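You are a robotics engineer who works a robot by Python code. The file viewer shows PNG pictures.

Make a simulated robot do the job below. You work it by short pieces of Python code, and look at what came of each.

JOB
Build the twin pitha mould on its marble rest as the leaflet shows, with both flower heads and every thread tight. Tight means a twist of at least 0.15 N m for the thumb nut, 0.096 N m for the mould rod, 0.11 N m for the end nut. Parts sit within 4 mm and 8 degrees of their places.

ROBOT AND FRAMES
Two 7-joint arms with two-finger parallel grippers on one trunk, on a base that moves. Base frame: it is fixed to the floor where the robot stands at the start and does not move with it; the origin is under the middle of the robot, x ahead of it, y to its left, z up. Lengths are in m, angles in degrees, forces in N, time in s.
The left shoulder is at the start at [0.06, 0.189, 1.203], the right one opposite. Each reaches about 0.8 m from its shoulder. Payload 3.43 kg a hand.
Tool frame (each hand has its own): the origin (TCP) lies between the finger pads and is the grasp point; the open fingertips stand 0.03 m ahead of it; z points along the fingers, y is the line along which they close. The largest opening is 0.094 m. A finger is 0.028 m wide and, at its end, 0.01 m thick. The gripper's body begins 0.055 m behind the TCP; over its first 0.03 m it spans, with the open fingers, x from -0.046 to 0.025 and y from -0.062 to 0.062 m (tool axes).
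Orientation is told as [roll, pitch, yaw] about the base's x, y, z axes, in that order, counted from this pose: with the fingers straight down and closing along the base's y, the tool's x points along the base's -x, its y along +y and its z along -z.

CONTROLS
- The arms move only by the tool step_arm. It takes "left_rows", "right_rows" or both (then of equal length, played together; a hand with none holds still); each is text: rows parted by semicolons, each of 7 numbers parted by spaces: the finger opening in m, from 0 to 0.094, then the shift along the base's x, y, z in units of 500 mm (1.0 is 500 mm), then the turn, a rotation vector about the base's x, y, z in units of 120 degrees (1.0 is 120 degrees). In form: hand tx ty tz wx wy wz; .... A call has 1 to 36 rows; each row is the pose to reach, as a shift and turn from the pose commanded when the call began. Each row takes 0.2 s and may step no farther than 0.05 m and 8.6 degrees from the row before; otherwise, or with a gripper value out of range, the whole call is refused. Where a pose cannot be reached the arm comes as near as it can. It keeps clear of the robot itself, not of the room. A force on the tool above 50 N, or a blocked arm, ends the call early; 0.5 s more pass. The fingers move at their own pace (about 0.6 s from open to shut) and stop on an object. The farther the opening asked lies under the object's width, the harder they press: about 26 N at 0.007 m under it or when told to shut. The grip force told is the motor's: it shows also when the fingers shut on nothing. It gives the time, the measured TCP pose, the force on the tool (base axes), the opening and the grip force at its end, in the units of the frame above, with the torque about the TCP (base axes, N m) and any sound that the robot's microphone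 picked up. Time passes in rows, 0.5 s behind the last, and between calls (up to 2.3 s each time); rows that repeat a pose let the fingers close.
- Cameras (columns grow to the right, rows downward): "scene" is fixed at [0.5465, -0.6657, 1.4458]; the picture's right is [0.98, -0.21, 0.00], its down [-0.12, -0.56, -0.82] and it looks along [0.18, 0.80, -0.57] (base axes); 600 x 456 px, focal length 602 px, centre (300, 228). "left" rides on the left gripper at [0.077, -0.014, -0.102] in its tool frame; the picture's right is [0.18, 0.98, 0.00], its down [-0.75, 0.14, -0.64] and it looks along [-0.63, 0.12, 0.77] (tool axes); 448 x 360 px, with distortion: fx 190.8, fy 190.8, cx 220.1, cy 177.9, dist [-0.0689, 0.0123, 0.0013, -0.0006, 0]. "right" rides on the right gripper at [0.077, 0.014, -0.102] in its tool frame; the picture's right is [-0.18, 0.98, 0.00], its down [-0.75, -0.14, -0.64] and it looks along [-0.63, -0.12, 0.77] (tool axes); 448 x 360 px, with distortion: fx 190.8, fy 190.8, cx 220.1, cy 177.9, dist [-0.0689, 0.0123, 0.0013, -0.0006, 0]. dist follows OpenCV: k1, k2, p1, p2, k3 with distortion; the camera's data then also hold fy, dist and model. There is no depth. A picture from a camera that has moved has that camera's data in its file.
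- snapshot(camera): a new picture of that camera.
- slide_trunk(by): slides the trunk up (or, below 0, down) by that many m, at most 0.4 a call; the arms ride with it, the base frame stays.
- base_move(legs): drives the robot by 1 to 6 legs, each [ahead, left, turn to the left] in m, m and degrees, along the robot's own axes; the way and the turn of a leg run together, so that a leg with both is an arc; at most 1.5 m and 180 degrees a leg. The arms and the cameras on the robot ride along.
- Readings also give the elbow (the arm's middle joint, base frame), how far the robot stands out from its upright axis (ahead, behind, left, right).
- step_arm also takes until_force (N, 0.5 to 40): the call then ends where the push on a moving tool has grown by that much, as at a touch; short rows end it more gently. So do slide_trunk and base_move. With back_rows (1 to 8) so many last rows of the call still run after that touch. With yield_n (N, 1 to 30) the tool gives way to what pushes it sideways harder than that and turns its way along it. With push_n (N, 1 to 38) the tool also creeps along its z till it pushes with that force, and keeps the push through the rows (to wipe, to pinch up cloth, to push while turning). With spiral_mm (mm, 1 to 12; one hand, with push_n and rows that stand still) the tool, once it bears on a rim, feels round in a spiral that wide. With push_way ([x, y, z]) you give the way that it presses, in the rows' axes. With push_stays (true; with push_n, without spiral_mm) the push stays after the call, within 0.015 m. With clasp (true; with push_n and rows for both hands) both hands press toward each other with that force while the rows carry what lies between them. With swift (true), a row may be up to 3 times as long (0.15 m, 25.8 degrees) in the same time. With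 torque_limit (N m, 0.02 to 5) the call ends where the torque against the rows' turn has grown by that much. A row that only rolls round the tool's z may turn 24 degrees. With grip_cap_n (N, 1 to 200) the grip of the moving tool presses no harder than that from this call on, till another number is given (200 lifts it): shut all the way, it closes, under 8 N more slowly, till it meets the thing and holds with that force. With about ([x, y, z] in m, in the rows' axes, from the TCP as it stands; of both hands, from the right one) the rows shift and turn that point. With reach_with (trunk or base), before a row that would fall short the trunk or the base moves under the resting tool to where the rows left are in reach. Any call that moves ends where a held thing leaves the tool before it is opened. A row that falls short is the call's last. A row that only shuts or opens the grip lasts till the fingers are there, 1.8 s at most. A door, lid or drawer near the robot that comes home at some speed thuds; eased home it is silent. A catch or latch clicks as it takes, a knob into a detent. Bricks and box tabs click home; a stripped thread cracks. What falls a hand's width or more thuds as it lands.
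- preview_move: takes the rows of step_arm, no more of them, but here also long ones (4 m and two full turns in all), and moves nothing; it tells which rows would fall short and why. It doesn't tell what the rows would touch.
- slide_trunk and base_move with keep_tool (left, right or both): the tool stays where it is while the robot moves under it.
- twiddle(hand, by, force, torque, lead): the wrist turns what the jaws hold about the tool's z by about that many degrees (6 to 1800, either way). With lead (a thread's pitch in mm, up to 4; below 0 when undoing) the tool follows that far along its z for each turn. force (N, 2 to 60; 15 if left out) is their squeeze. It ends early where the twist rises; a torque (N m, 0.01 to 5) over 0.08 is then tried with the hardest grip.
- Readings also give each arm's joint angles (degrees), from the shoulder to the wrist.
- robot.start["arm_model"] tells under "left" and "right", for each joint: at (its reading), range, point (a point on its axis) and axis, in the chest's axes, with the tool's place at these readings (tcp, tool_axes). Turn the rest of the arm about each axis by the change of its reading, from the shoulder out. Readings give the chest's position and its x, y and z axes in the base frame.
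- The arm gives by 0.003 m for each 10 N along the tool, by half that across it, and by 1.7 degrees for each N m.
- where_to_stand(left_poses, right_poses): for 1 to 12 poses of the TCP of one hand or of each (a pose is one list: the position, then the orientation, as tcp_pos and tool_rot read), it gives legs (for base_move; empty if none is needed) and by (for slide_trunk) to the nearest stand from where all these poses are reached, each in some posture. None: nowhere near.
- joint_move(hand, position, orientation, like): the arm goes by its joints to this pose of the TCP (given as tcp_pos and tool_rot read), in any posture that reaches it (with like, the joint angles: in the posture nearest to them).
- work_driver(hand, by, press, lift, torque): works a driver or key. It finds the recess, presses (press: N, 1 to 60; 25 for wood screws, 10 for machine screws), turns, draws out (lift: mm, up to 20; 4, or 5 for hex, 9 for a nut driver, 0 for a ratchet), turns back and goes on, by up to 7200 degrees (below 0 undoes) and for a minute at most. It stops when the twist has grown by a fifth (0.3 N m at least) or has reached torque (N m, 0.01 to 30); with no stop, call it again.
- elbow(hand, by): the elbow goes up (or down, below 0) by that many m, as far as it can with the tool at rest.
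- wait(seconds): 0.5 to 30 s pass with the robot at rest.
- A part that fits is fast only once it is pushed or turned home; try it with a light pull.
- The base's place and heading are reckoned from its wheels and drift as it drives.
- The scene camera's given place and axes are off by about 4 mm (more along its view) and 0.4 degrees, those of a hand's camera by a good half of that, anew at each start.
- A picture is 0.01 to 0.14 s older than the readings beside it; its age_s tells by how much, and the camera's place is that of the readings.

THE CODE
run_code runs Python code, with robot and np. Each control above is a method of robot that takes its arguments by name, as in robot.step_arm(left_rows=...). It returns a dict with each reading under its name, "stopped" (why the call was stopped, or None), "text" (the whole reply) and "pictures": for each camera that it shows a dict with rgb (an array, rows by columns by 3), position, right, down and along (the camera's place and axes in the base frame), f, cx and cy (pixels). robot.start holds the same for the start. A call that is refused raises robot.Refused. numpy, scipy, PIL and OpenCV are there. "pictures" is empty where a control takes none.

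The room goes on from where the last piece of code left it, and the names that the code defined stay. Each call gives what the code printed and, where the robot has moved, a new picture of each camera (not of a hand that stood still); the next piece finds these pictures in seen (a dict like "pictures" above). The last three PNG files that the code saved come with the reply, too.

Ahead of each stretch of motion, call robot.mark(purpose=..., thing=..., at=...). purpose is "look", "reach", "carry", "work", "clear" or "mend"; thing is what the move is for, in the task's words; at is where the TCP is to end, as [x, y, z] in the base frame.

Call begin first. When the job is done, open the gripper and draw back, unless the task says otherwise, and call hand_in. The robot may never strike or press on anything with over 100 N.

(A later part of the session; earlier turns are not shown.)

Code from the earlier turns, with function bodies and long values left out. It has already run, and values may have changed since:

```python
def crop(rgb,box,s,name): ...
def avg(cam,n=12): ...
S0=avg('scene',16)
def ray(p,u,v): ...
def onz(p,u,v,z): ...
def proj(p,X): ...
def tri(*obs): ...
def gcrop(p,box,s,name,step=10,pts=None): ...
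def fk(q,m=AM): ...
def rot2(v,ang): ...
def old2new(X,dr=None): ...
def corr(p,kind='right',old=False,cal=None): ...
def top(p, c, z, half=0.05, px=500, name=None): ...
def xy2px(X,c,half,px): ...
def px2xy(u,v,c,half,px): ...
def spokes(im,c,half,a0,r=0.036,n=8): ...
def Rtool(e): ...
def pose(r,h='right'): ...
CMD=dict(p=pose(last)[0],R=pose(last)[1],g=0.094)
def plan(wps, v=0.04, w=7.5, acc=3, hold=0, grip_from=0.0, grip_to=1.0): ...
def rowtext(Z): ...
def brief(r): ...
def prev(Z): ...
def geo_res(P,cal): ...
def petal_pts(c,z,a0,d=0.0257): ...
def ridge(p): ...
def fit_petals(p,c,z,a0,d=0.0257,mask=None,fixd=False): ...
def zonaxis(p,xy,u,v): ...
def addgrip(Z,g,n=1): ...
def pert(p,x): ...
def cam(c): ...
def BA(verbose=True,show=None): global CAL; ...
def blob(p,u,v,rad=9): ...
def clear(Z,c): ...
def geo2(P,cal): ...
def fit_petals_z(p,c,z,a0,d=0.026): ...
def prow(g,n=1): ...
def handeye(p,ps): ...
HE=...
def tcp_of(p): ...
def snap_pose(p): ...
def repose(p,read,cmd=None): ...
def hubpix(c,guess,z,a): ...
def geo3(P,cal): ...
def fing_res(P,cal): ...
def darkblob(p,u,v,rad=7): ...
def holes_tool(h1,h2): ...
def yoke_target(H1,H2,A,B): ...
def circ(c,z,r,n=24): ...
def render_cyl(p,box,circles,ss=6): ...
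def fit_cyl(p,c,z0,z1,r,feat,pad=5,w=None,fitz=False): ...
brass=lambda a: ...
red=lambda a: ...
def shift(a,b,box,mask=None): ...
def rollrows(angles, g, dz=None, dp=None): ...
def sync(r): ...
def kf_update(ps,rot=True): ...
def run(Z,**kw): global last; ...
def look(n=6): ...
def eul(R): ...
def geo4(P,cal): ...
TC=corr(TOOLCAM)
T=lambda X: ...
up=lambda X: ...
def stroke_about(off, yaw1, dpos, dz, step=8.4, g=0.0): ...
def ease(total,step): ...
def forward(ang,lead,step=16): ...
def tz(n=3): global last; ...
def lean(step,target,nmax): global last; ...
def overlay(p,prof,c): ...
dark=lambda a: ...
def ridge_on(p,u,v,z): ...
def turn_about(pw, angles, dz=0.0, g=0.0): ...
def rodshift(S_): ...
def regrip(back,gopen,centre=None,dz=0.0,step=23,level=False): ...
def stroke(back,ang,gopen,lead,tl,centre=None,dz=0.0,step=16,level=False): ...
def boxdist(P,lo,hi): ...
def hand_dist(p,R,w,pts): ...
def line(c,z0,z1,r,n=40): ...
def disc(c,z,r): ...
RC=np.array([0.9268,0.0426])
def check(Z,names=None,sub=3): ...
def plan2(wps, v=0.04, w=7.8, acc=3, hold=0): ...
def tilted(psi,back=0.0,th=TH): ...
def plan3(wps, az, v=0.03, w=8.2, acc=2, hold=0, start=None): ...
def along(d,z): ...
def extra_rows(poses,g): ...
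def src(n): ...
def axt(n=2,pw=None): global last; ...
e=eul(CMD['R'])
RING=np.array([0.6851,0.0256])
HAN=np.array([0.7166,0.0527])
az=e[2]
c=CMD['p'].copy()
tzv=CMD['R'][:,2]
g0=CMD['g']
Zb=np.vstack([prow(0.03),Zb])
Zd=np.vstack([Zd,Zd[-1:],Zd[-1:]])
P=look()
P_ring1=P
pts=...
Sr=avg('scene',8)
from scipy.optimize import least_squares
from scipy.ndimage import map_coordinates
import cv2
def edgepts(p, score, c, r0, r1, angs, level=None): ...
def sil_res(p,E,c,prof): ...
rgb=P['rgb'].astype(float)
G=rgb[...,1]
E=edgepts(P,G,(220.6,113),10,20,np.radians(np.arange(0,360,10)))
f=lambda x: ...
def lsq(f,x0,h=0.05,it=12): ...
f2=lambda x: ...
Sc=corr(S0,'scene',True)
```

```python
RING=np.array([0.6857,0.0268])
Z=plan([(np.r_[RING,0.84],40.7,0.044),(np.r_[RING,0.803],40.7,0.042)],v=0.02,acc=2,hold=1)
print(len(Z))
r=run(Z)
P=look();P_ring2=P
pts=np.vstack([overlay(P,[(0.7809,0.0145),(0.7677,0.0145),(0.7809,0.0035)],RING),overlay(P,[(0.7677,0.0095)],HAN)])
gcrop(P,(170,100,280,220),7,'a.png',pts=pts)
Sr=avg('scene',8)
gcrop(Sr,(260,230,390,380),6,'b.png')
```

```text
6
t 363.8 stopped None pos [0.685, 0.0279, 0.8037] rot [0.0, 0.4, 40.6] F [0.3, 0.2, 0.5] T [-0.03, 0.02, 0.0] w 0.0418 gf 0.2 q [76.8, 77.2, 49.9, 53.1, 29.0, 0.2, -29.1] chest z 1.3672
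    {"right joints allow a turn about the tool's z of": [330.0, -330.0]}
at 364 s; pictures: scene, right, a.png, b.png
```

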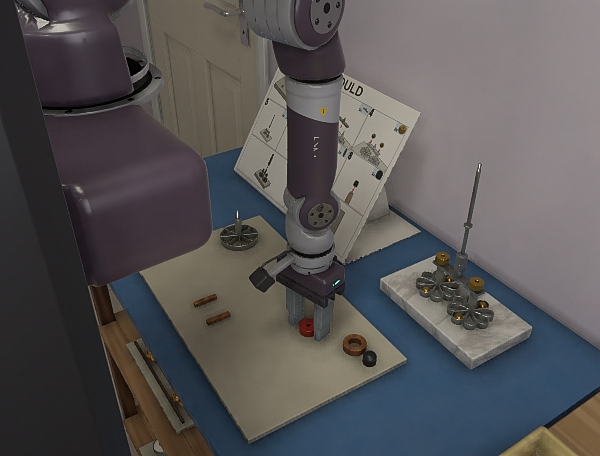

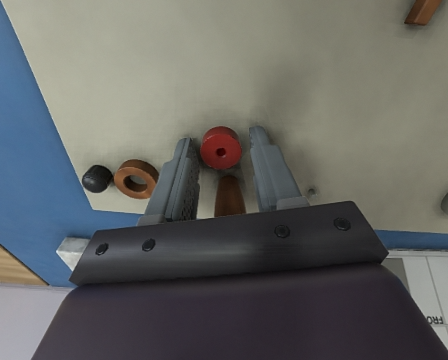

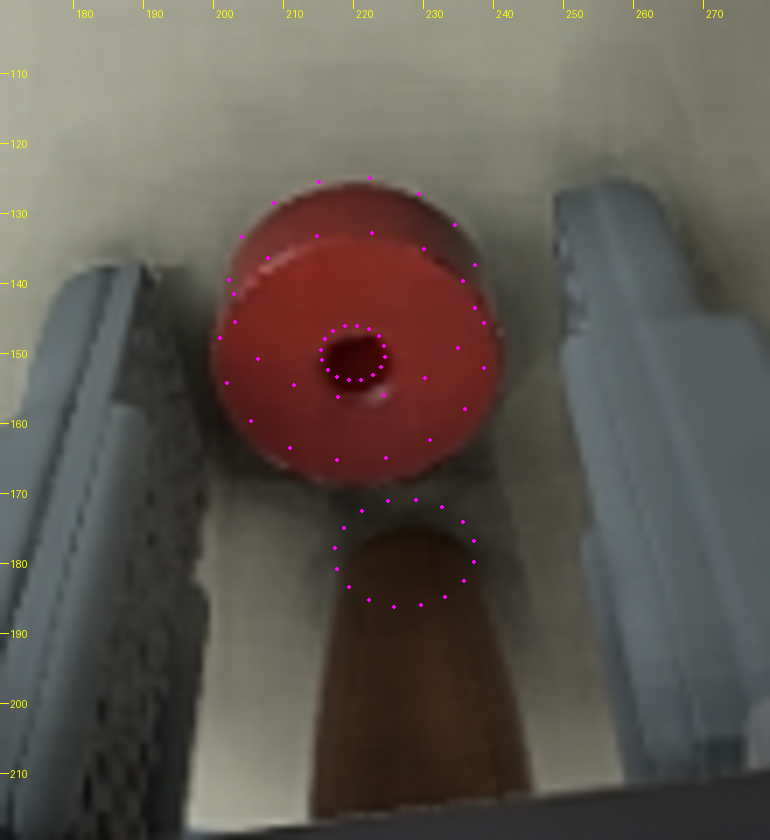

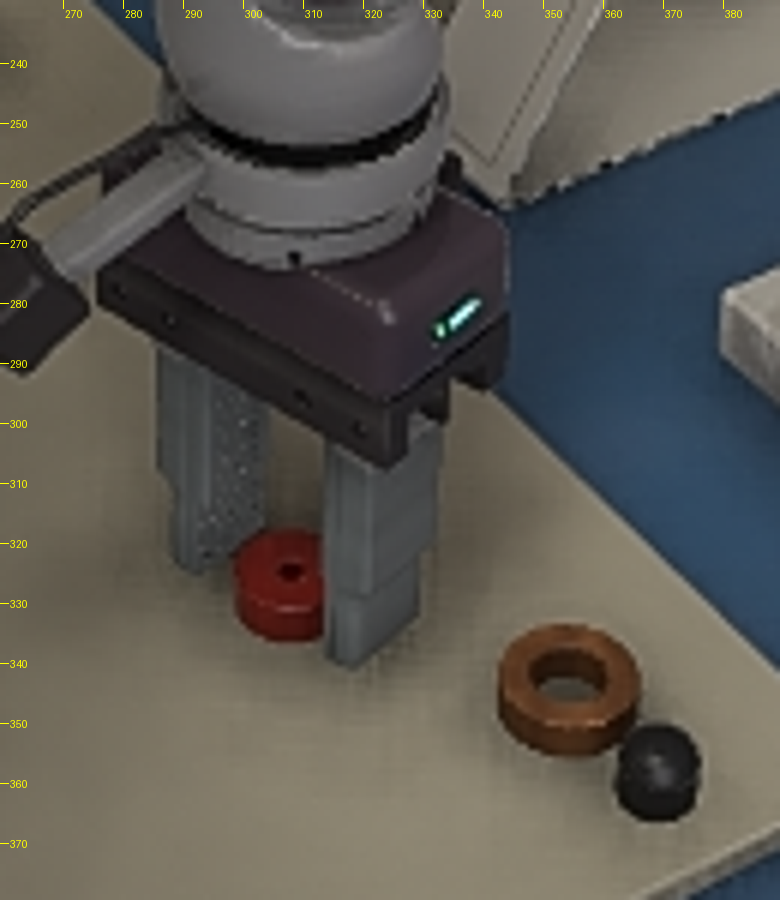

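```python
E1=E
rgb=P['rgb'].astype(float);red=rgb[...,0]-0.5*(rgb[...,1]+rgb[...,2])
E2=edgepts(P,red,(220.3,148),15,27,np.radians(np.arange(0,360,10)))
rgb=P_ring1['rgb'].astype(float);red1=rgb[...,0]-0.5*(rgb[...,1]+rgb[...,2])
E1=edgepts(P_ring1,red1,(220.6,113),10,20,np.radians(np.arange(0,360,10)))
f=lambda x:np.r_[sil_res(P,E2,x[:2]/1000,[(x[3]/1000,x[2]/1000),(x[4]/1000,x[2]/1000)]),sil_res(P_ring1,E1,x[:2]/1000,[(x[3]/1000,x[2]/1000),(x[4]/1000,x[2]/1000)])]
print(lsq(f,np.r_[RING*1000,14.5,767.7,780.9]))
X,e=tri((P,220.4+.5,151.3+.5),(P_ring1,220.6+.5,115.3+.5));print(X,e)
print(onz(P,220.4+.5,151.3+.5,0.7809),CMD['p'],(onz(P,220.4+.5,151.3+.5,0.7809)-CMD['p'])@CMD['R'])
```

```text
(array([685.6003,  26.678 ,  14.6363, 773.5541, 785.0039]), 0.774652832379987)
[0.6841 0.026  0.7856] [0.2, 0.2]
[0.6865 0.0277 0.7809] [0.6858 0.0273 0.8033] [-0.0009 -0.0002  0.0224]
at 364 s; pictures: none, as the robot has not moved
```

```python
r=run(prow(0.0,1))
P=look();P_ring3=P
print(r['right_gripper_width'])
gcrop(P,(170,100,280,220),7,'a.png')
```

```text
t 364.8 stopped None pos [0.6851, 0.0277, 0.8038] rot [0.2, 0.2, 40.6] F [0.0, 0.4, -0.1] T [0.0, 0.0, 0.01] w 0.0279 gf 26.5 q [76.9, 76.6, 51.4, 51.8, 28.7, 0.5, -29.0] chest z 1.3672
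    {'right_mean force': [-0.13, 0.12, 0.15], "right joints allow a turn about the tool's z of": [330.0, -330.0]}
0.0279
at 365 s; pictures: scene, right, a.png
```

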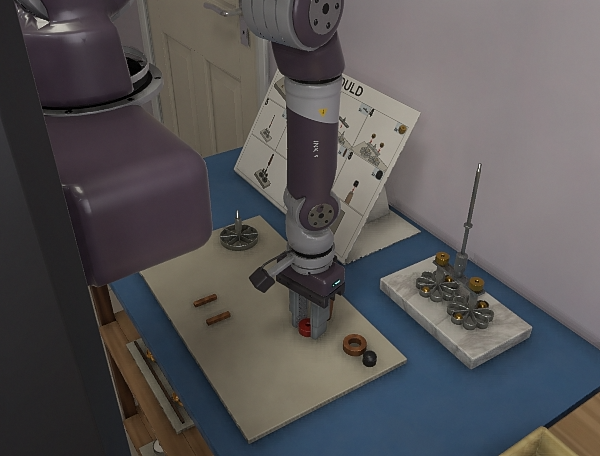

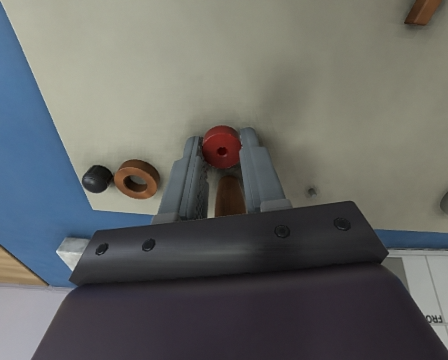

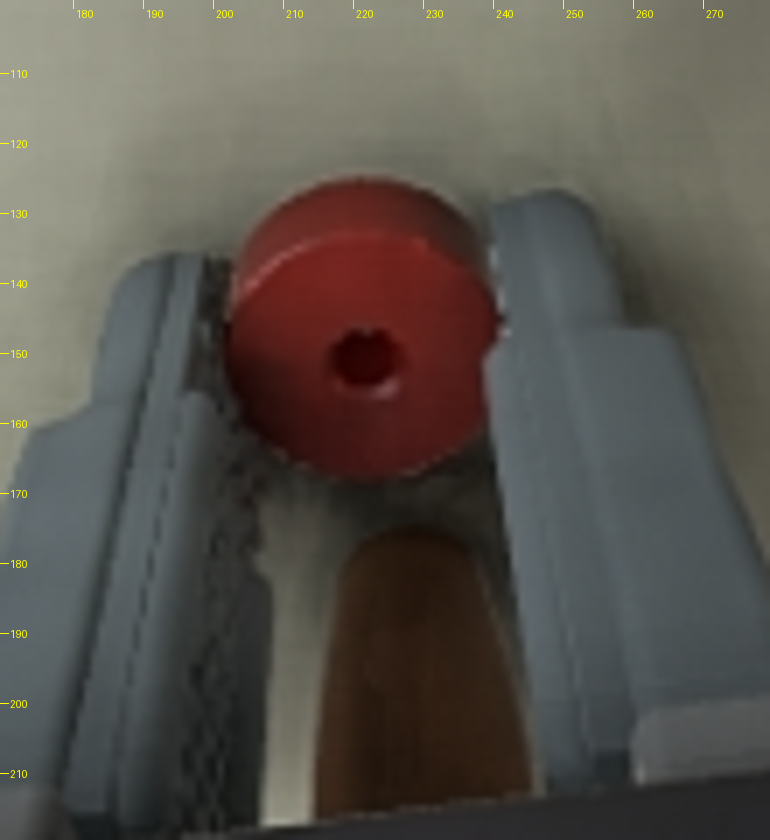

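```python
c=CMD['p'].copy()
Z=plan([(c+[-0.002,-0.002,0.05],40.7,0.0),(c+[0.002,0,0.115],38,0.0),(np.array([0.755,0.033,1.04]),31,0.0),(np.array([0.86,0.04,1.113]),25,0.0),(np.r_[RC,1.112],24,0.0)],v=0.04,acc=3,hold=1)
check(Z);prev(Z)
robot.mark(purpose='carry',thing='red ring',at=[float(RC[0]),float(RC[1]),0.992])
r=run(Z)
P=look();P_r4=P
pts=overlay(P,[(1.040,0.0025),(0.937,0.00675),(0.8825,0.00875)],RC)
gcrop(P,(170,60,280,190),7,'a.png',pts=pts)
Sr=avg('scene',10);S_r4=Sr
gcrop(Sr,(440,90,520,200),8,'b.png')
```

```text
{('handle', 'finger'): (0.0124, 0), ('handle', 'body'): (0.0095, 0)}
15 rows: every row is in reach
t 368.4 stopped None pos [0.9268, 0.0412, 1.1123] rot [0.0, -0.1, 24.1] F [-0.1, 0.0, -0.4] T [-0.02, -0.04, 0.0] w 0.0279 gf 26.0 q [93.5, 69.0, -16.0, 83.7, 0.1, 43.2, -0.5] chest z 1.3672
    {"right joints allow a turn about the tool's z of": [170.0, -170.0]}
at 368 s; pictures: scene, right, a.png, b.png
```

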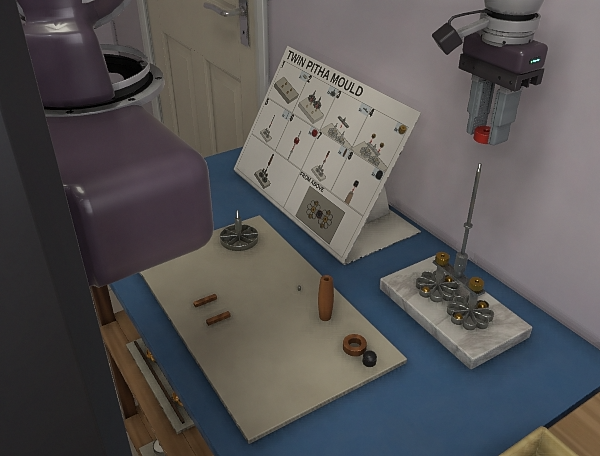

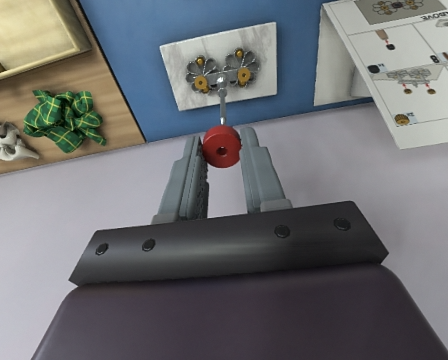

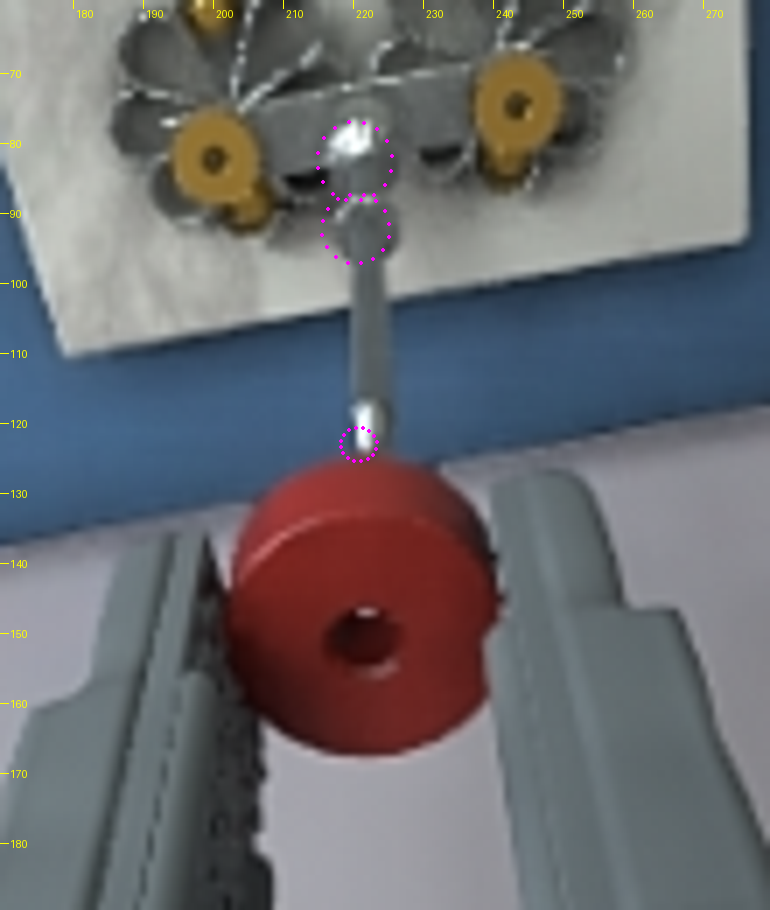

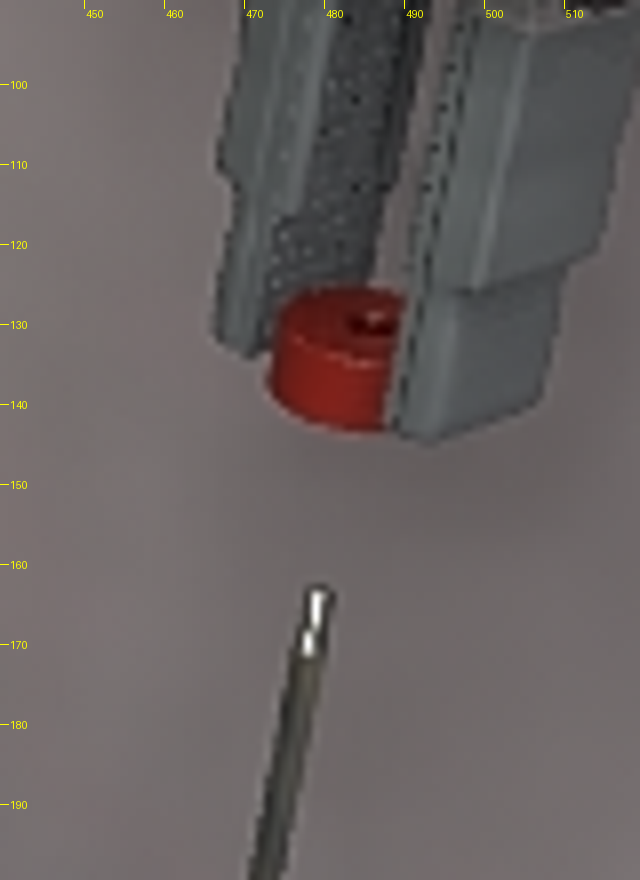

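```python
def linecentres(p,vs,u0,half,chan=None,sign=-1):
    # the middle between the two edges of a thin upright thing, row by row
    im=p['rgb'].astype(float);g=im.mean(2) if chan is None else chan(im);out=[]
    for v in vs:
        uc=u0(v);us=np.arange(uc-half,uc+half,0.05);s=map_coordinates(g,[np.full(len(us),v),us],order=3)
        d=np.gradient(s);n=len(us)//2
        i=np.argmax(sign*d[:n]);j=n+np.argmax(-sign*d[n:]);out.append((v,(us[i]+us[j])/2,us[j]-us[i]))
    return np.array(out)
L=linecentres(P,np.arange(104,117),lambda v:222.5,6,chan=lambda im:im[...,0]-im[...,2]*0.8,sign=1);print(np.round(L,2))
Ls=linecentres(S_r4,np.arange(174,220,3),lambda v:478-(v-170)*0.205,5);print(np.round(Ls,2))
k=np.polyfit(Ls[:,0],Ls[:,1],1);print(k,'axis at ring top v=130',np.polyval(k,130),'at tip',np.polyval(k,163.5))
Sc=corr(S_r4,'scene',True)
for z in (0.937,1.0,1.04,1.0899): print(z,proj(Sc,np.r_[RC,z])-.5, np.polyval(k,(proj(Sc,np.r_[RC,z])-.5)[0,1]))
print('CMD',CMD['p'],eul(CMD['R']))
hole_t=onz(TC,221.6+.5,150.5+.5,0.0224);print('hole in tool',hole_t)
hw=CMD['p']+CMD['R']@hole_t;print('hole world',hw,'scene px',proj(Sc,hw)-.5)
print('tri hole',tri((P,222.1,151.0),(Sc,486.2+.5,130+.5)))
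print('tri tip',tri((P,222.8+.5,123+.5),(Sc,479.4+.5,163.5+.5)))
print('nuts',onz(P,200.2+.5,82.2+.5,0.8544),onz(P,243.4+.5,74.6+.5,0.8544),'collar',onz(P,221.2+.5,92.3+.5,0.937))
gcrop(S_r4,(465,118,505,178),14,'b.png',step=5)
gcrop(P,(200,105,245,170),14,'a.png',step=5)
```

```text
[[104.   222.4    5.7 ]
 [105.   222.38   5.75]
 [106.   222.43   5.75]
 [107.   222.45   5.8 ]
 [108.   222.43   5.85]
 [109.   222.43   5.85]
 [110.   222.43   5.75]
 [111.   222.48   5.95]
 [112.   222.45   5.9 ]
 [113.   222.58   6.15]
 [114.   222.48   5.95]
 [115.   222.68   6.15]
 [116.   222.65   5.9 ]]
[[174.   477.53   4.1 ]
 [177.   476.99   4.85]
 [180.   476.5    4.1 ]
 [183.   475.74   4.2 ]
 [186.   475.45   4.15]
 [189.   474.53   4.05]
 [192.   474.02   4.75]
 [195.   473.5    4.05]
 [198.   473.01   4.8 ]
 [201.   472.5    4.  ]
 [204.   471.53   4.  ]
 [207.   471.27   4.4 ]
 [210.   470.53   4.05]
 [213.   469.99   4.8 ]
 [216.   469.5    4.05]
 [219.   468.58   3.95]]
[ -0.1959 511.6817] axis at ring top v=130 486.220171568628 at tip 479.65893382353016
0.937 [[467.5024 223.7995]] 467.8488022825569
1.0 [[474.5843 187.4916]] 474.9599835395187
1.04 [[479.3968 162.819 ]] 479.79230520569223
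1.0899 [[485.7816 130.0856]] 486.20340856280177
CMD [0.9266 0.042  1.1124] [ 0.0042 -0.0172 24.0157]
hole in tool [ 0.0025 -0.0001  0.0224]
hole world [0.9244 0.041  1.09  ] scene px [[484.5693 130.6528]]
tri hole (array([0.9273, 0.043 , 1.0897]), [0.3, 0.3])
tri tip (array([0.9277, 0.0448, 1.0376]), [0.4, 0.4])
nuts [0.9406 0.0098 0.8544] [0.9109 0.08   0.8544] collar [0.9266 0.0438 0.937 ]
at 368 s; pictures: b.png, a.png
```

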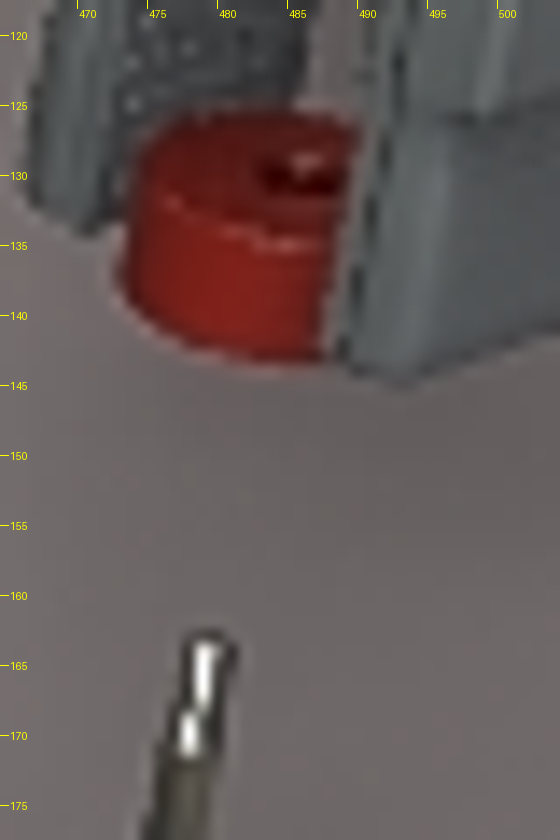

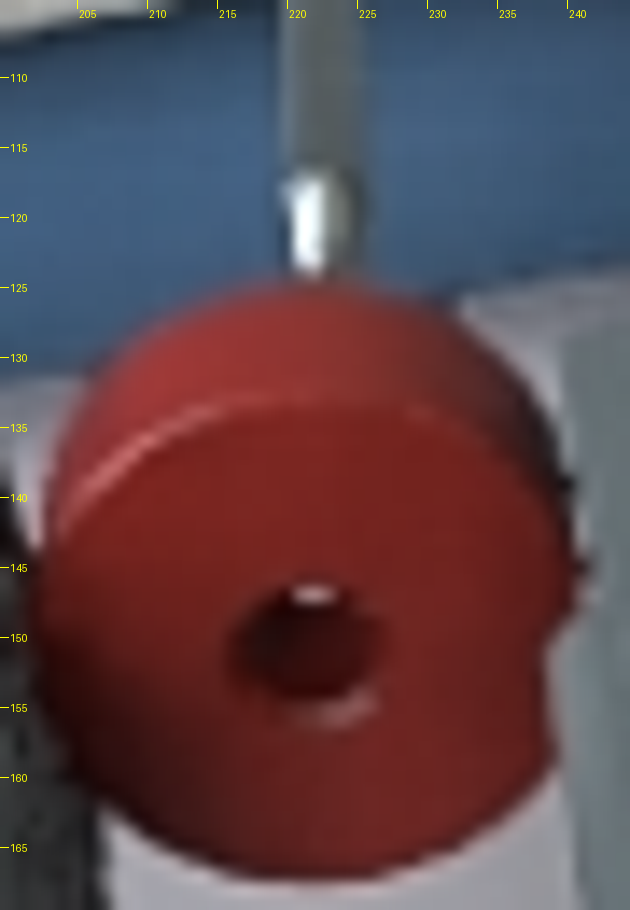

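```python
TH_=dict(P);TH_.update(position=HE[0],right=HE[1][:,0],down=HE[1][:,1],along=HE[1][:,2])
print(TC['position'],HE[0]);print(TC['along'],HE[1][:,2])
print(proj(TC,[0,0,0.0185])-.5,proj(TH_,[0,0,0.0185])-.5)
print(onz(TH_,222.1,151,0.0224))
# ring fit: scene outline + hand outline, in the world
Sc=corr(S_r4,'scene',True)
rgb=S_r4['rgb'].astype(float);redS=rgb[...,0]-0.5*(rgb[...,1]+rgb[...,2])
ES=edgepts(S_r4,rgb[...,1],(483,135),4,14,np.radians(np.arange(70,200,8)))
print(np.round(ES,1))
g=P['rgb'].astype(float)[...,1]
EH=np.vstack([edgepts(P,g,(221.6,148),15,26,np.radians(np.arange(55,130,6))),edgepts(P,P['rgb'].astype(float)[...,2],(221.6,148),18,28,np.radians(np.r_[225:255:6,285:315:6]))])
print(np.round(EH,1))
def f(x):
    prof=[(x[3]/1000,x[2]/1000),(x[4]/1000,x[2]/1000)]
    return np.r_[sil_res(P,EH,x[:2]/1000,prof),sil_res(Sc,ES,x[:2]/1000,prof),(proj(P,[x[0]/1000,x[1]/1000,x[4]/1000])[0]-[222.1,151.0])*2,(proj(Sc,[x[0]/1000,x[1]/1000,x[4]/1000])[0]-[486.7,130.5])*1.5]
x,e=lsq(f,[927,43,14.7,1076.5,1089.7]);print(x,e)
# rod axis: the same two pictures
def fr(x):
    c=x[:2]/1000;zs=np.linspace(0.93,1.04,50);A=np.c_[np.full(50,c[0]),np.full(50,c[1]),zs]
    uv=proj(P,A)-.5;o=np.argsort(uv[:,1]);r1=np.interp(L[:,0],uv[o,1],uv[o,0])-L[:,1]
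    uv=proj(Sc,A)-.5;o=np.argsort(uv[:,1]);r2=np.interp(Ls[:6,0],uv[o,1],uv[o,0])-Ls[:6,1]
    return np.r_[r1,r2]
xr,e=lsq(fr,RC*1000);print('rod',xr,e,'rod - ring',xr-x[:2],(np.r_[xr-x[:2],0])@CMD['R'])
```

```text
[ 0.0753  0.0119 -0.0963] [ 0.0761  0.0136 -0.1022]
[-0.631  -0.1168  0.767 ] [-0.6312 -0.1185  0.7665]
[[222.3534 156.2374]] [[220.4594 152.9482]]
[-0.0004  0.0008  0.0224]
[[486.1 143.6]
 [484.8 143.6]
 [483.6 143.6]
 [482.4 143.4]
 [481.3 143.1]
 [480.2 142.6]
 [479.  142.5]
 [477.7 142.3]
 [476.7 141.5]
 [475.6 140.8]
 [474.4 140. ]
 [473.5 138.9]
 [472.9 137.5]
 [473.2 136. ]
 [473.5 134.7]
 [473.3 133.3]
 [471.7 131.3]]
[[233.2 164.6]
 [231.3 165.6]
 [229.4 166.4]
 [227.4 166.9]
 [225.4 167.5]
 [223.3 167.6]
 [221.3 167.6]
 [219.2 167.6]
 [217.1 167.4]
 [215.1 166.8]
 [213.1 166.1]
 [211.2 165.2]
 [209.8 163.7]
 [205.8 132.2]
 [206.9 129.9]
 [209.3 129. ]
 [211.3 127.8]
 [213.4 126.6]
 [227.6 125.6]
 [230.1 125.8]
 [232.1 127.3]
 [233.9 129.1]
 [235.7 130.6]]
[ 927.5199   43.2314   16.0157 1077.3384 1089.2568] 0.4143411947282103
rod [928.7789  45.3743] 0.08899805955393889 rod - ring [1.2589 2.1429] [-2.0221  1.445   0.0007]
at 368 s; pictures: none, as the robot has not moved
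```

```python
d=CMD['R']@np.array([-0.0012,0.0015,0]);xy=CMD['p'][:2]+d[:2]
Z=plan([(np.r_[xy,1.081],None,0.0)],v=0.016,acc=2)
r=run(Z)
P=look();P_r5=P;Sr=avg('scene',10);S_r5=Sr
L=linecentres(P,np.arange(112,121),lambda v:221,6,chan=lambda im:im[...,0]-im[...,2]*0.8,sign=1);print(np.round(L,2))
pts=overlay(P,[(0.937,0.00675),(0.8825,0.00875)],xr/1000)
gcrop(P,(170,60,280,190),7,'a.png',pts=pts)
gcrop(Sr,(460,135,500,195),14,'b.png',step=5,pts=[(np.polyval(k,v),v) for v in range(140,190,3)])
```

```text
t 369.5 stopped None pos [0.9281, 0.0432, 1.0813] rot [0.0, -0.1, 24.1] F [0.4, -0.1, -0.7] T [-0.02, 0.0, -0.01] w 0.0279 gf 26.1 q [93.3, 72.8, -14.7, 81.0, 0.1, 40.7, -0.3] chest z 1.3672
    {"right joints allow a turn about the tool's z of": [170.0, -170.0]}
[[112.   220.65   6.1 ]
 [113.   220.68   6.05]
 [114.   220.65   6.1 ]
 [115.   220.78   6.45]
 [116.   220.75   6.4 ]
 [117.   220.75   6.4 ]
 [118.   220.93   6.65]
 [119.   220.7    6.3 ]
 [120.   220.68   6.25]]
at 369 s; pictures: scene, right, a.png, b.png
```

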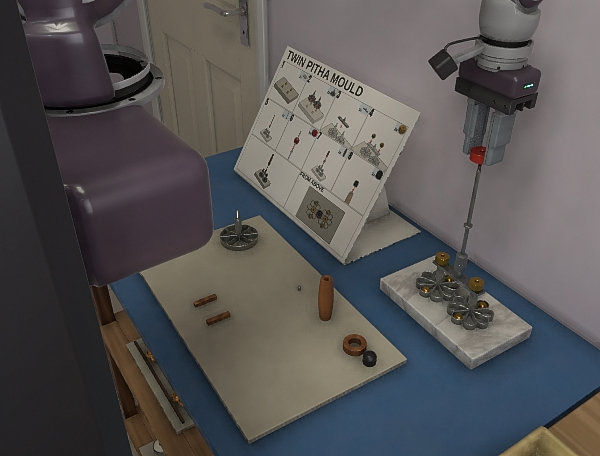

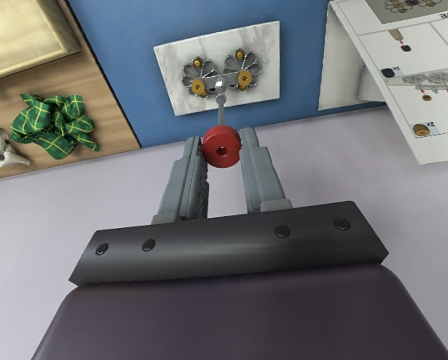

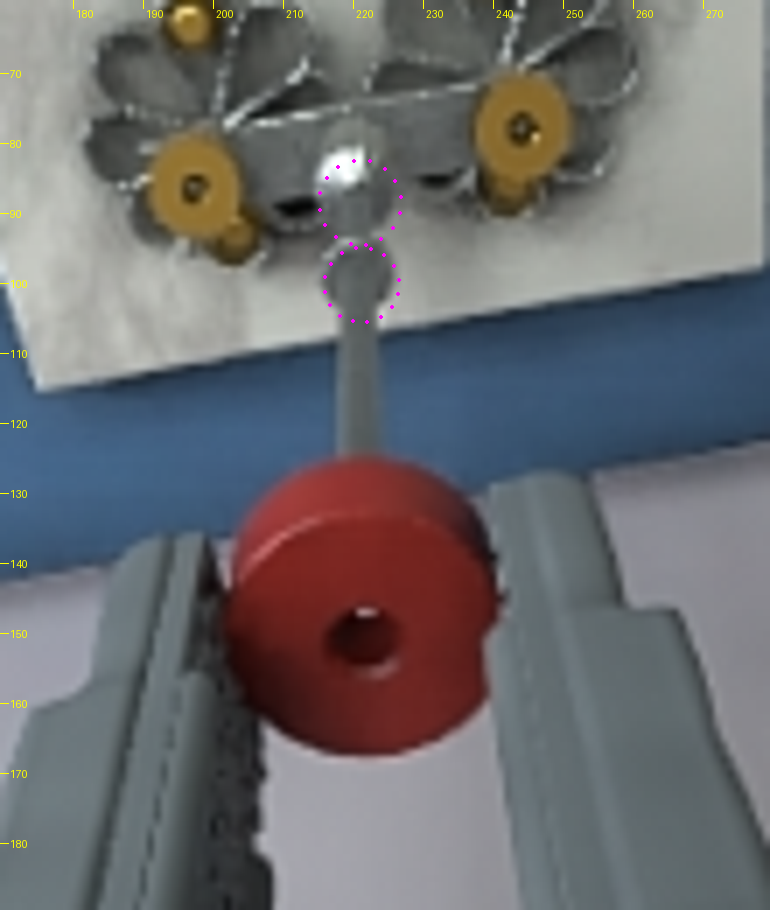

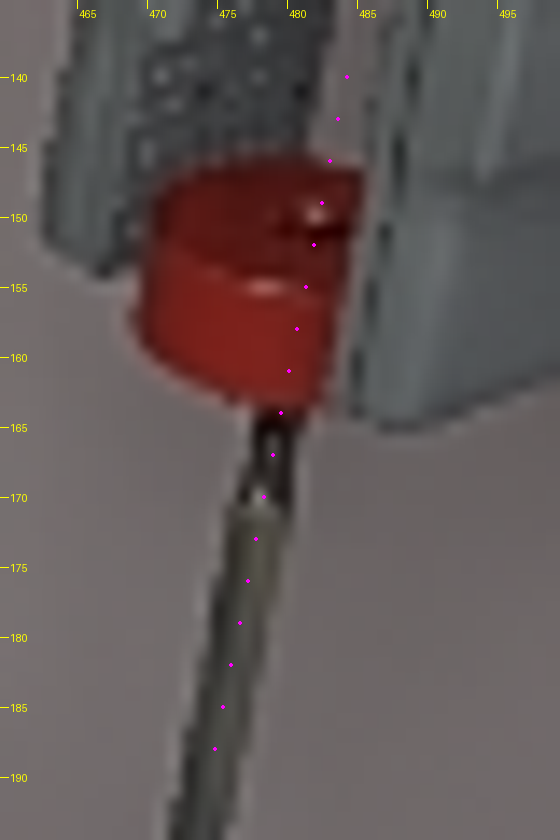

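```python
def down(dz,step,g):
    n=int(np.ceil(abs(dz)/step));Z=prow(g,n);Z[:,2]-=dz*np.arange(1,n+1)/n;return Z
r=run(down(0.028,0.002,0.0),until_force=2.5)
print(r['text'][:200])
P=look();Sr=avg('scene',6)
gcrop(P,(170,60,280,190),7,'a.png')
gcrop(Sr,(450,135,510,205),12,'b.png',step=5,pts=[(np.polyval(k,v),v) for v in range(140,200,3)])
```

```text
t 372.2 stopped stopped in row 11 (right hand): the force on the tool changed by as much as was asked; the commanded pose now lies on the row's line, as far along as the tool got pos [0.9287, 0.045, 1.0619] rot [0.0, -0.1, 24.1] F [-0.5, -0.9, -0.8] T [0.01, 0.03, -0.01] w 0.0279 gf 26.0 q [93.2, 75.2, -14.0, 79.1, 0.1, 39.6, -0.2] chest z 1.3672
    {"right joints allow a turn about the tool's z of": [170.0, -170.0], 'stopped in row 11 (right hand)': "the force on the tool changed by as much as was asked; the commanded pose now lies on the row's line, as far along as the tool got"}
t: 372.2
left_tcp_pos: [-0.1131, 0.0853, 1.1523]
left_tool_rot: [0.0, 0.0, 117.2]
left_force: [-0.4, 0.0, 0.8]
left_ft_torque: [0.03, -0.04, -0.03]
left_gripper_width: 0.0941
left_grasp_force: 0.0
lef
at 372 s; pictures: scene, right, a.png, b.png
```

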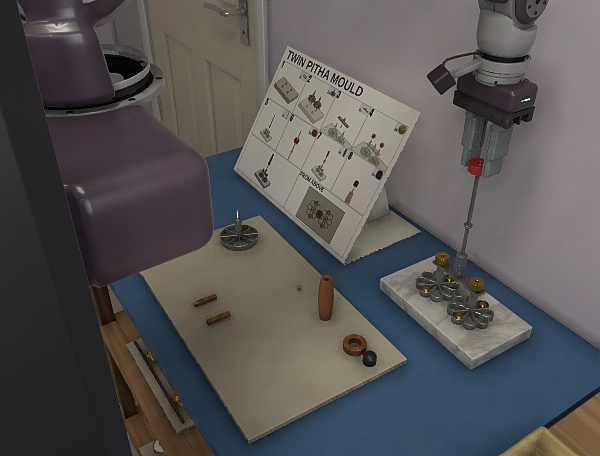

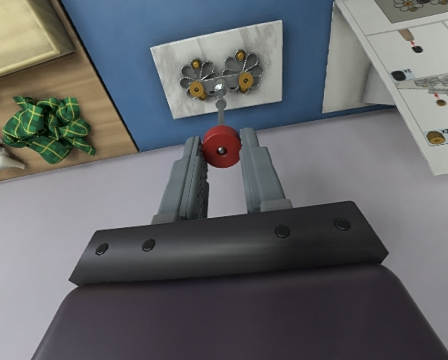

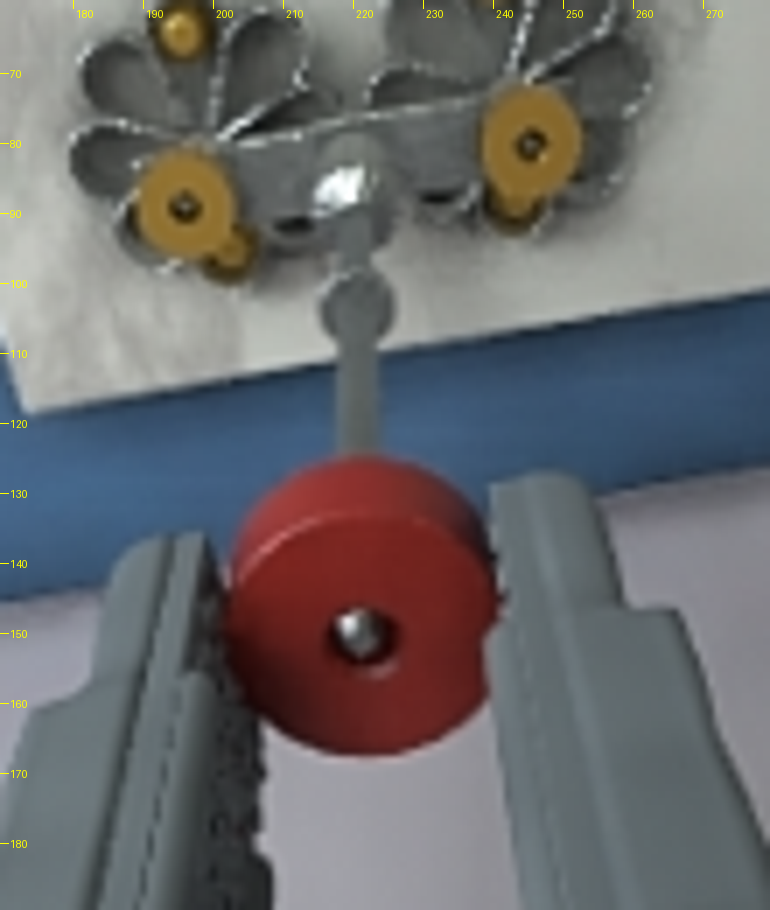

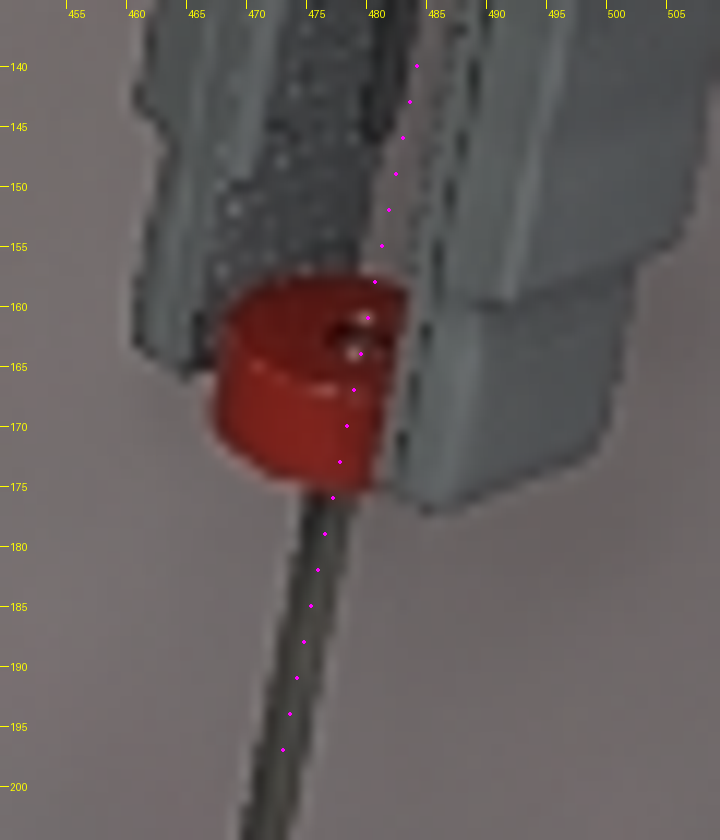

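```python
def rodoff(S,vs=np.arange(180,218,1)):
    A=linecentres(S,vs,lambda v:477.6-(v-170)*0.2,5);return np.round(np.mean(A[:,1]-np.polyval(k,A[:,0])),2), np.round(np.polyfit(A[:,0]-180,A[:,1]-np.polyval(k,A[:,0]),1),3)
Sr=avg('scene',10)
print(rodoff(S_r4),rodoff(S_r5),rodoff(Sr))
for Pp,vs in ((P_r5,np.arange(112,122)),(P,np.arange(114,123))):
    L=linecentres(Pp,vs,lambda v:221,6,chan=lambda im:im[...,0]-im[...,2]*0.8,sign=1);print(np.round(L[:,1].mean(),2))
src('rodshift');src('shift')
print(CMD['p'])
```

```text
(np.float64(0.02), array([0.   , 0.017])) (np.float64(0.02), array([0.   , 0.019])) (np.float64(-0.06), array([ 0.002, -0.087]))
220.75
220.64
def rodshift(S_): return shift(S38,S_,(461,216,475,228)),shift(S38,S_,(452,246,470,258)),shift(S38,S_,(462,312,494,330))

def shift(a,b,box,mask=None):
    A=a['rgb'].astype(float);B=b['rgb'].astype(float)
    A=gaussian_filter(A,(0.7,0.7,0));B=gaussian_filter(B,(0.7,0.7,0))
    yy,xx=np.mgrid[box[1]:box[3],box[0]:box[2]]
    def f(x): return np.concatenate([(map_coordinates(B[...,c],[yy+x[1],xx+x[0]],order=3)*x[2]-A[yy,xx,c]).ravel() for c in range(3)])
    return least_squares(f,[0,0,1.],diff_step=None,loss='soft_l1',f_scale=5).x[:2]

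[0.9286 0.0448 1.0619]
at 372 s; pictures: none, as the robot has not moved
```

```python
Z=down(0.012,0.0015,0.0);Z[:,:3]+=CMD['R']@np.array([0.0002,-0.0003,0])
r=run(Z,until_force=4)
P=look();Sr=avg('scene',6);print(rodoff(Sr,np.arange(190,218)))
gcrop(P,(170,60,280,190),7,'a.png')
gcrop(Sr,(450,135,510,205),12,'b.png',step=5,pts=[(np.polyval(k,v),v) for v in range(140,200,3)])
```

```text
t 374.3 stopped None pos [0.9284, 0.0438, 1.0508] rot [0.1, -0.1, 24.1] F [1.5, -0.2, -0.2] T [0.01, -0.06, 0.03] w 0.0279 gf 26.1 q [93.3, 76.5, -13.5, 78.2, 0.1, 38.6, -0.2] chest z 1.3672
    {"right joints allow a turn about the tool's z of": [170.0, -170.0]}
(np.float64(-0.18), array([ 0.004, -0.264]))
at 374 s; pictures: scene, right, a.png, b.png
```

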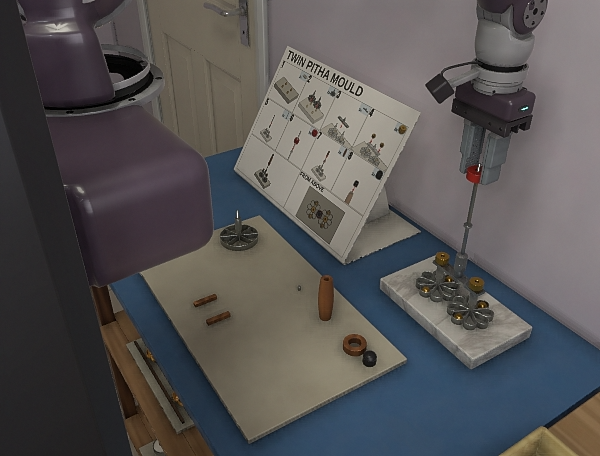

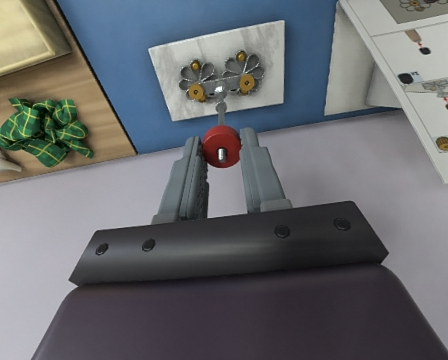

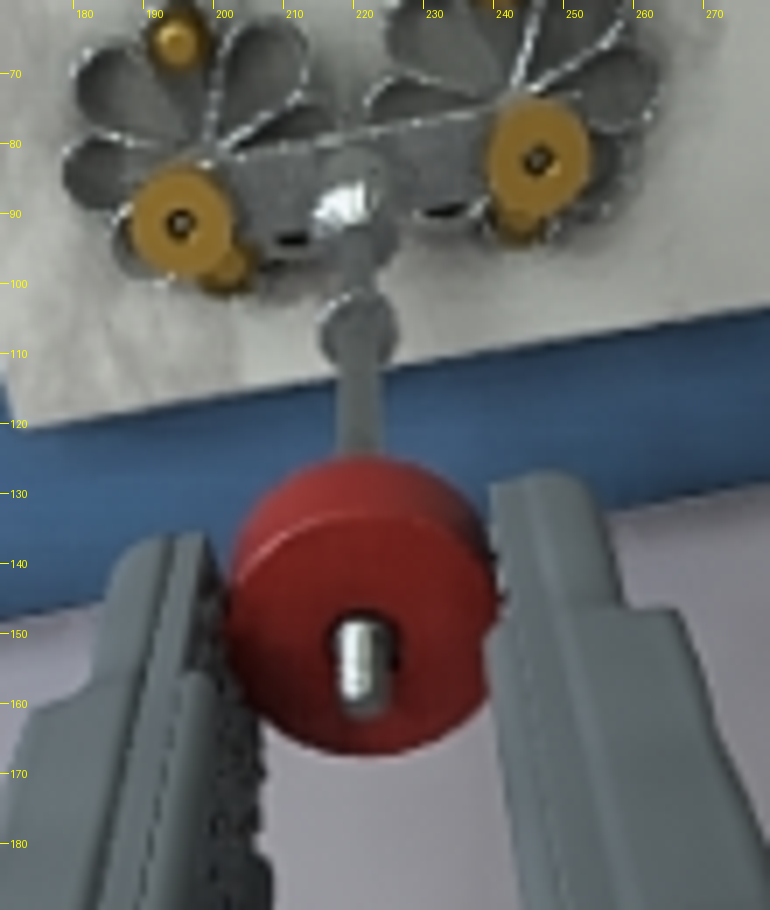

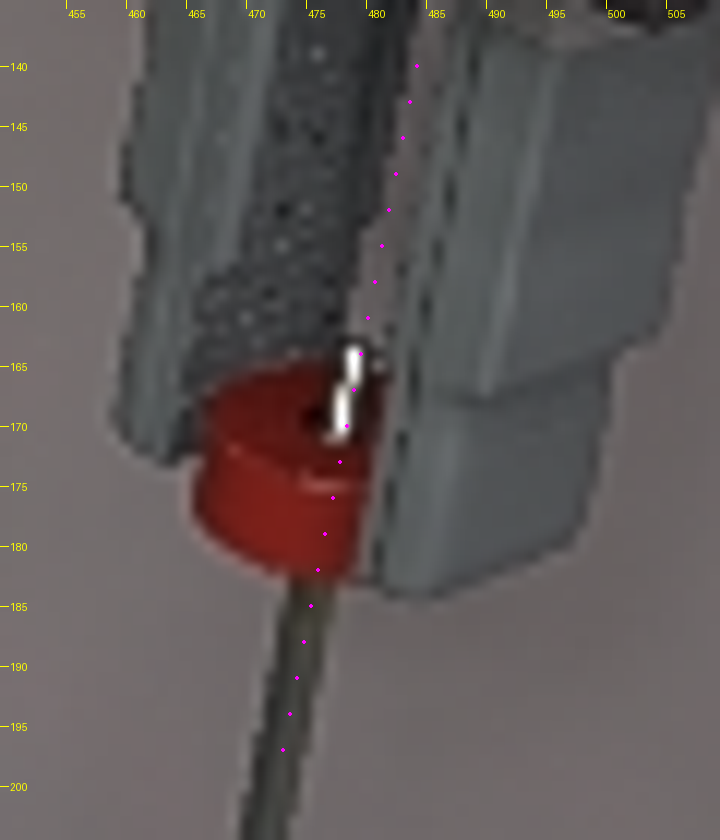

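```python
dz=CMD['p'][2]-0.9905
Z=down(dz,0.005,0.0);Z[:,0]+=0.0004
r=run(Z,until_force=5)
P=look();Sr=avg('scene',6)
gcrop(P,(170,90,280,220),7,'a.png')
gcrop(Sr,(435,150,515,250),9,'b.png',step=5)
```

```text
t 377.1 stopped None pos [0.9291, 0.0437, 0.9898] rot [0.0, 0.1, 24.1] F [-0.1, -0.7, 1.0] T [-0.04, -0.04, 0.02] w 0.0279 gf 25.5 q [93.2, 85.2, -11.9, 70.0, 0.1, 36.5, -0.2] chest z 1.3672
    {"right joints allow a turn about the tool's z of": [170.0, -170.0]}
at 377 s; pictures: scene, right, a.png, b.png
```

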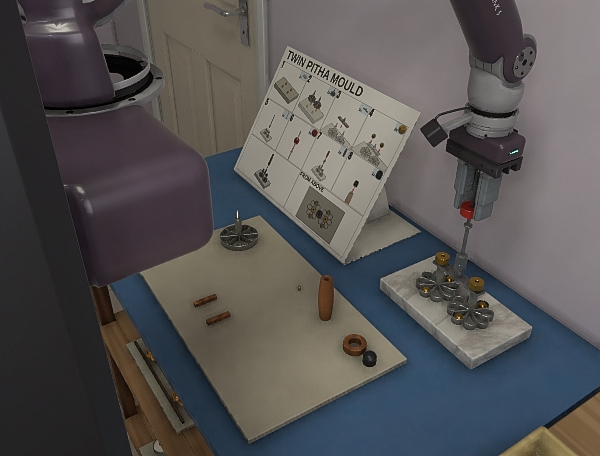

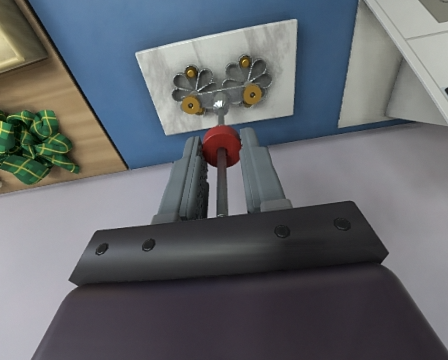

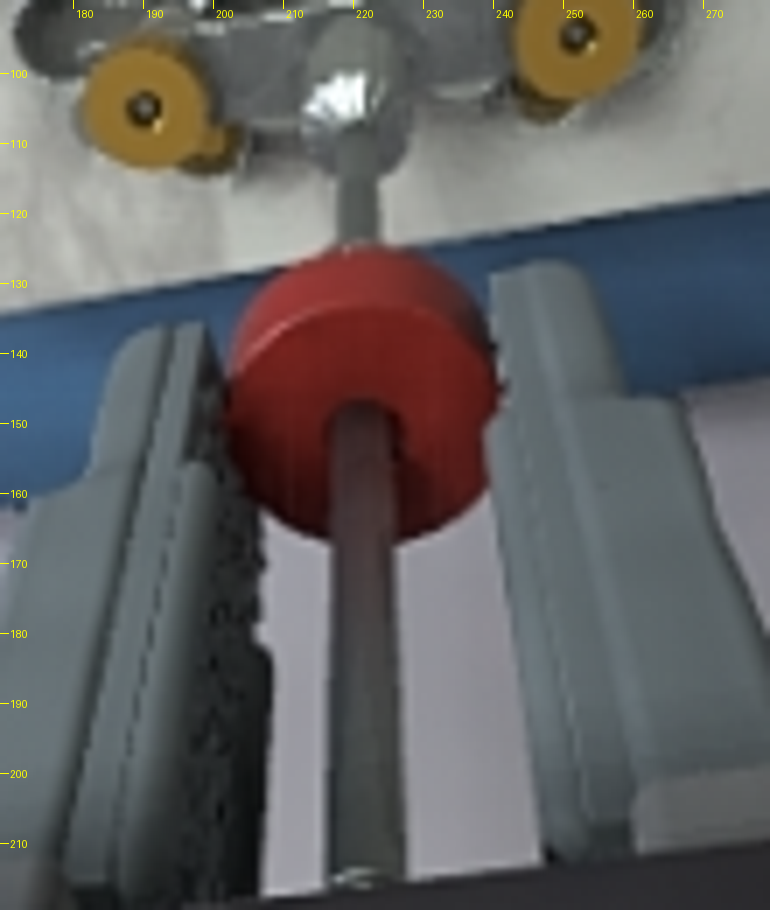

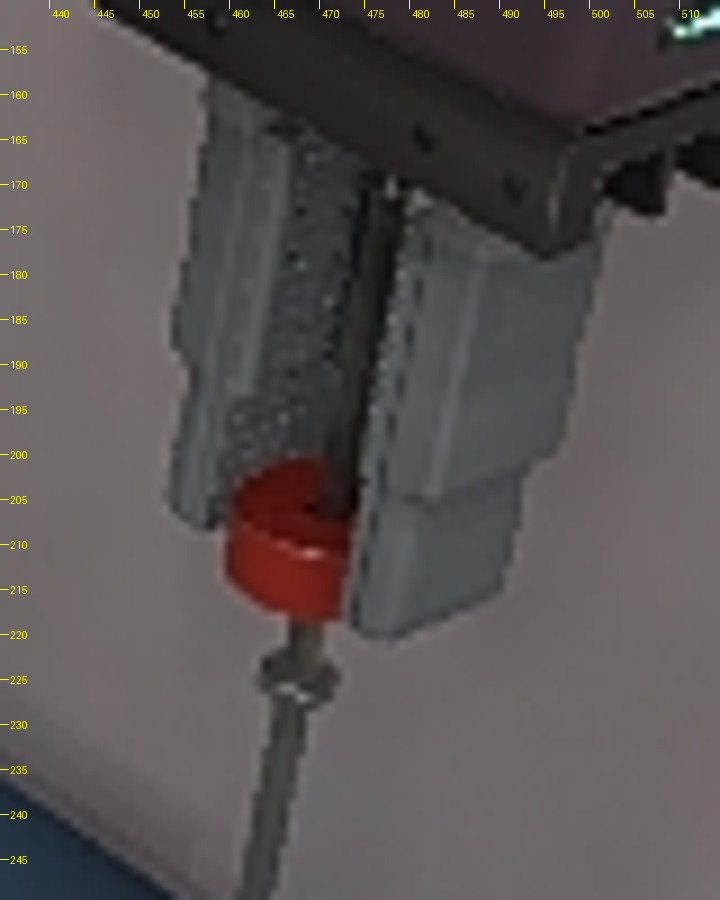

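```python
ROD_T=CMD['p'][:2].copy();print('TCP with ring on the rod',ROD_T)
HAN=np.array([0.7183,0.0543])
c=CMD['p'].copy();ux=CMD['R'][:,0]
robot.mark(purpose='clear',thing='red ring',at=[float(x) for x in c+ux*0.04])
r=run(prow(0.042,1))
robot.mark(purpose='reach',thing='wooden handle',at=[float(HAN[0]),float(HAN[1]),0.825])
Z=plan([(c+ux*0.04+[0,0,0.002],24,0.042),(np.array([0.79,0.035,0.965]),24,0.044),(np.r_[HAN+[0.008,-0.002],0.925],24,0.044),(np.r_[HAN,0.893],24,0.044)],v=0.035,acc=2,hold=1)
check(Z);print(len(Z))
Sr=avg('scene',6)
gcrop(Sr,(435,150,515,250),9,'b.png',step=5)
```

```text
TCP with ring on the rod [0.9287 0.0442]
t 377.4 stopped None pos [0.9287, 0.0447, 0.99] rot [-0.1, 0.1, 24.1] F [0.4, 0.4, -0.6] T [-0.03, 0.0, 0.01] w 0.042 gf 0.1 q [93.1, 85.2, -11.9, 70.1, -0.1, 36.5, 0.0] chest z 1.3672
    {'right_mean force': [0.13, -0.45, 0.23], "right joints allow a turn about the tool's z of": [170.0, -170.0]}
{('rod', 'finger'): (0.0144, 0), ('rod', 'body'): (0.0042, 0), ('handle', 'finger'): (0.0183, 8)}
10
at 377 s; pictures: scene, right, b.png
```

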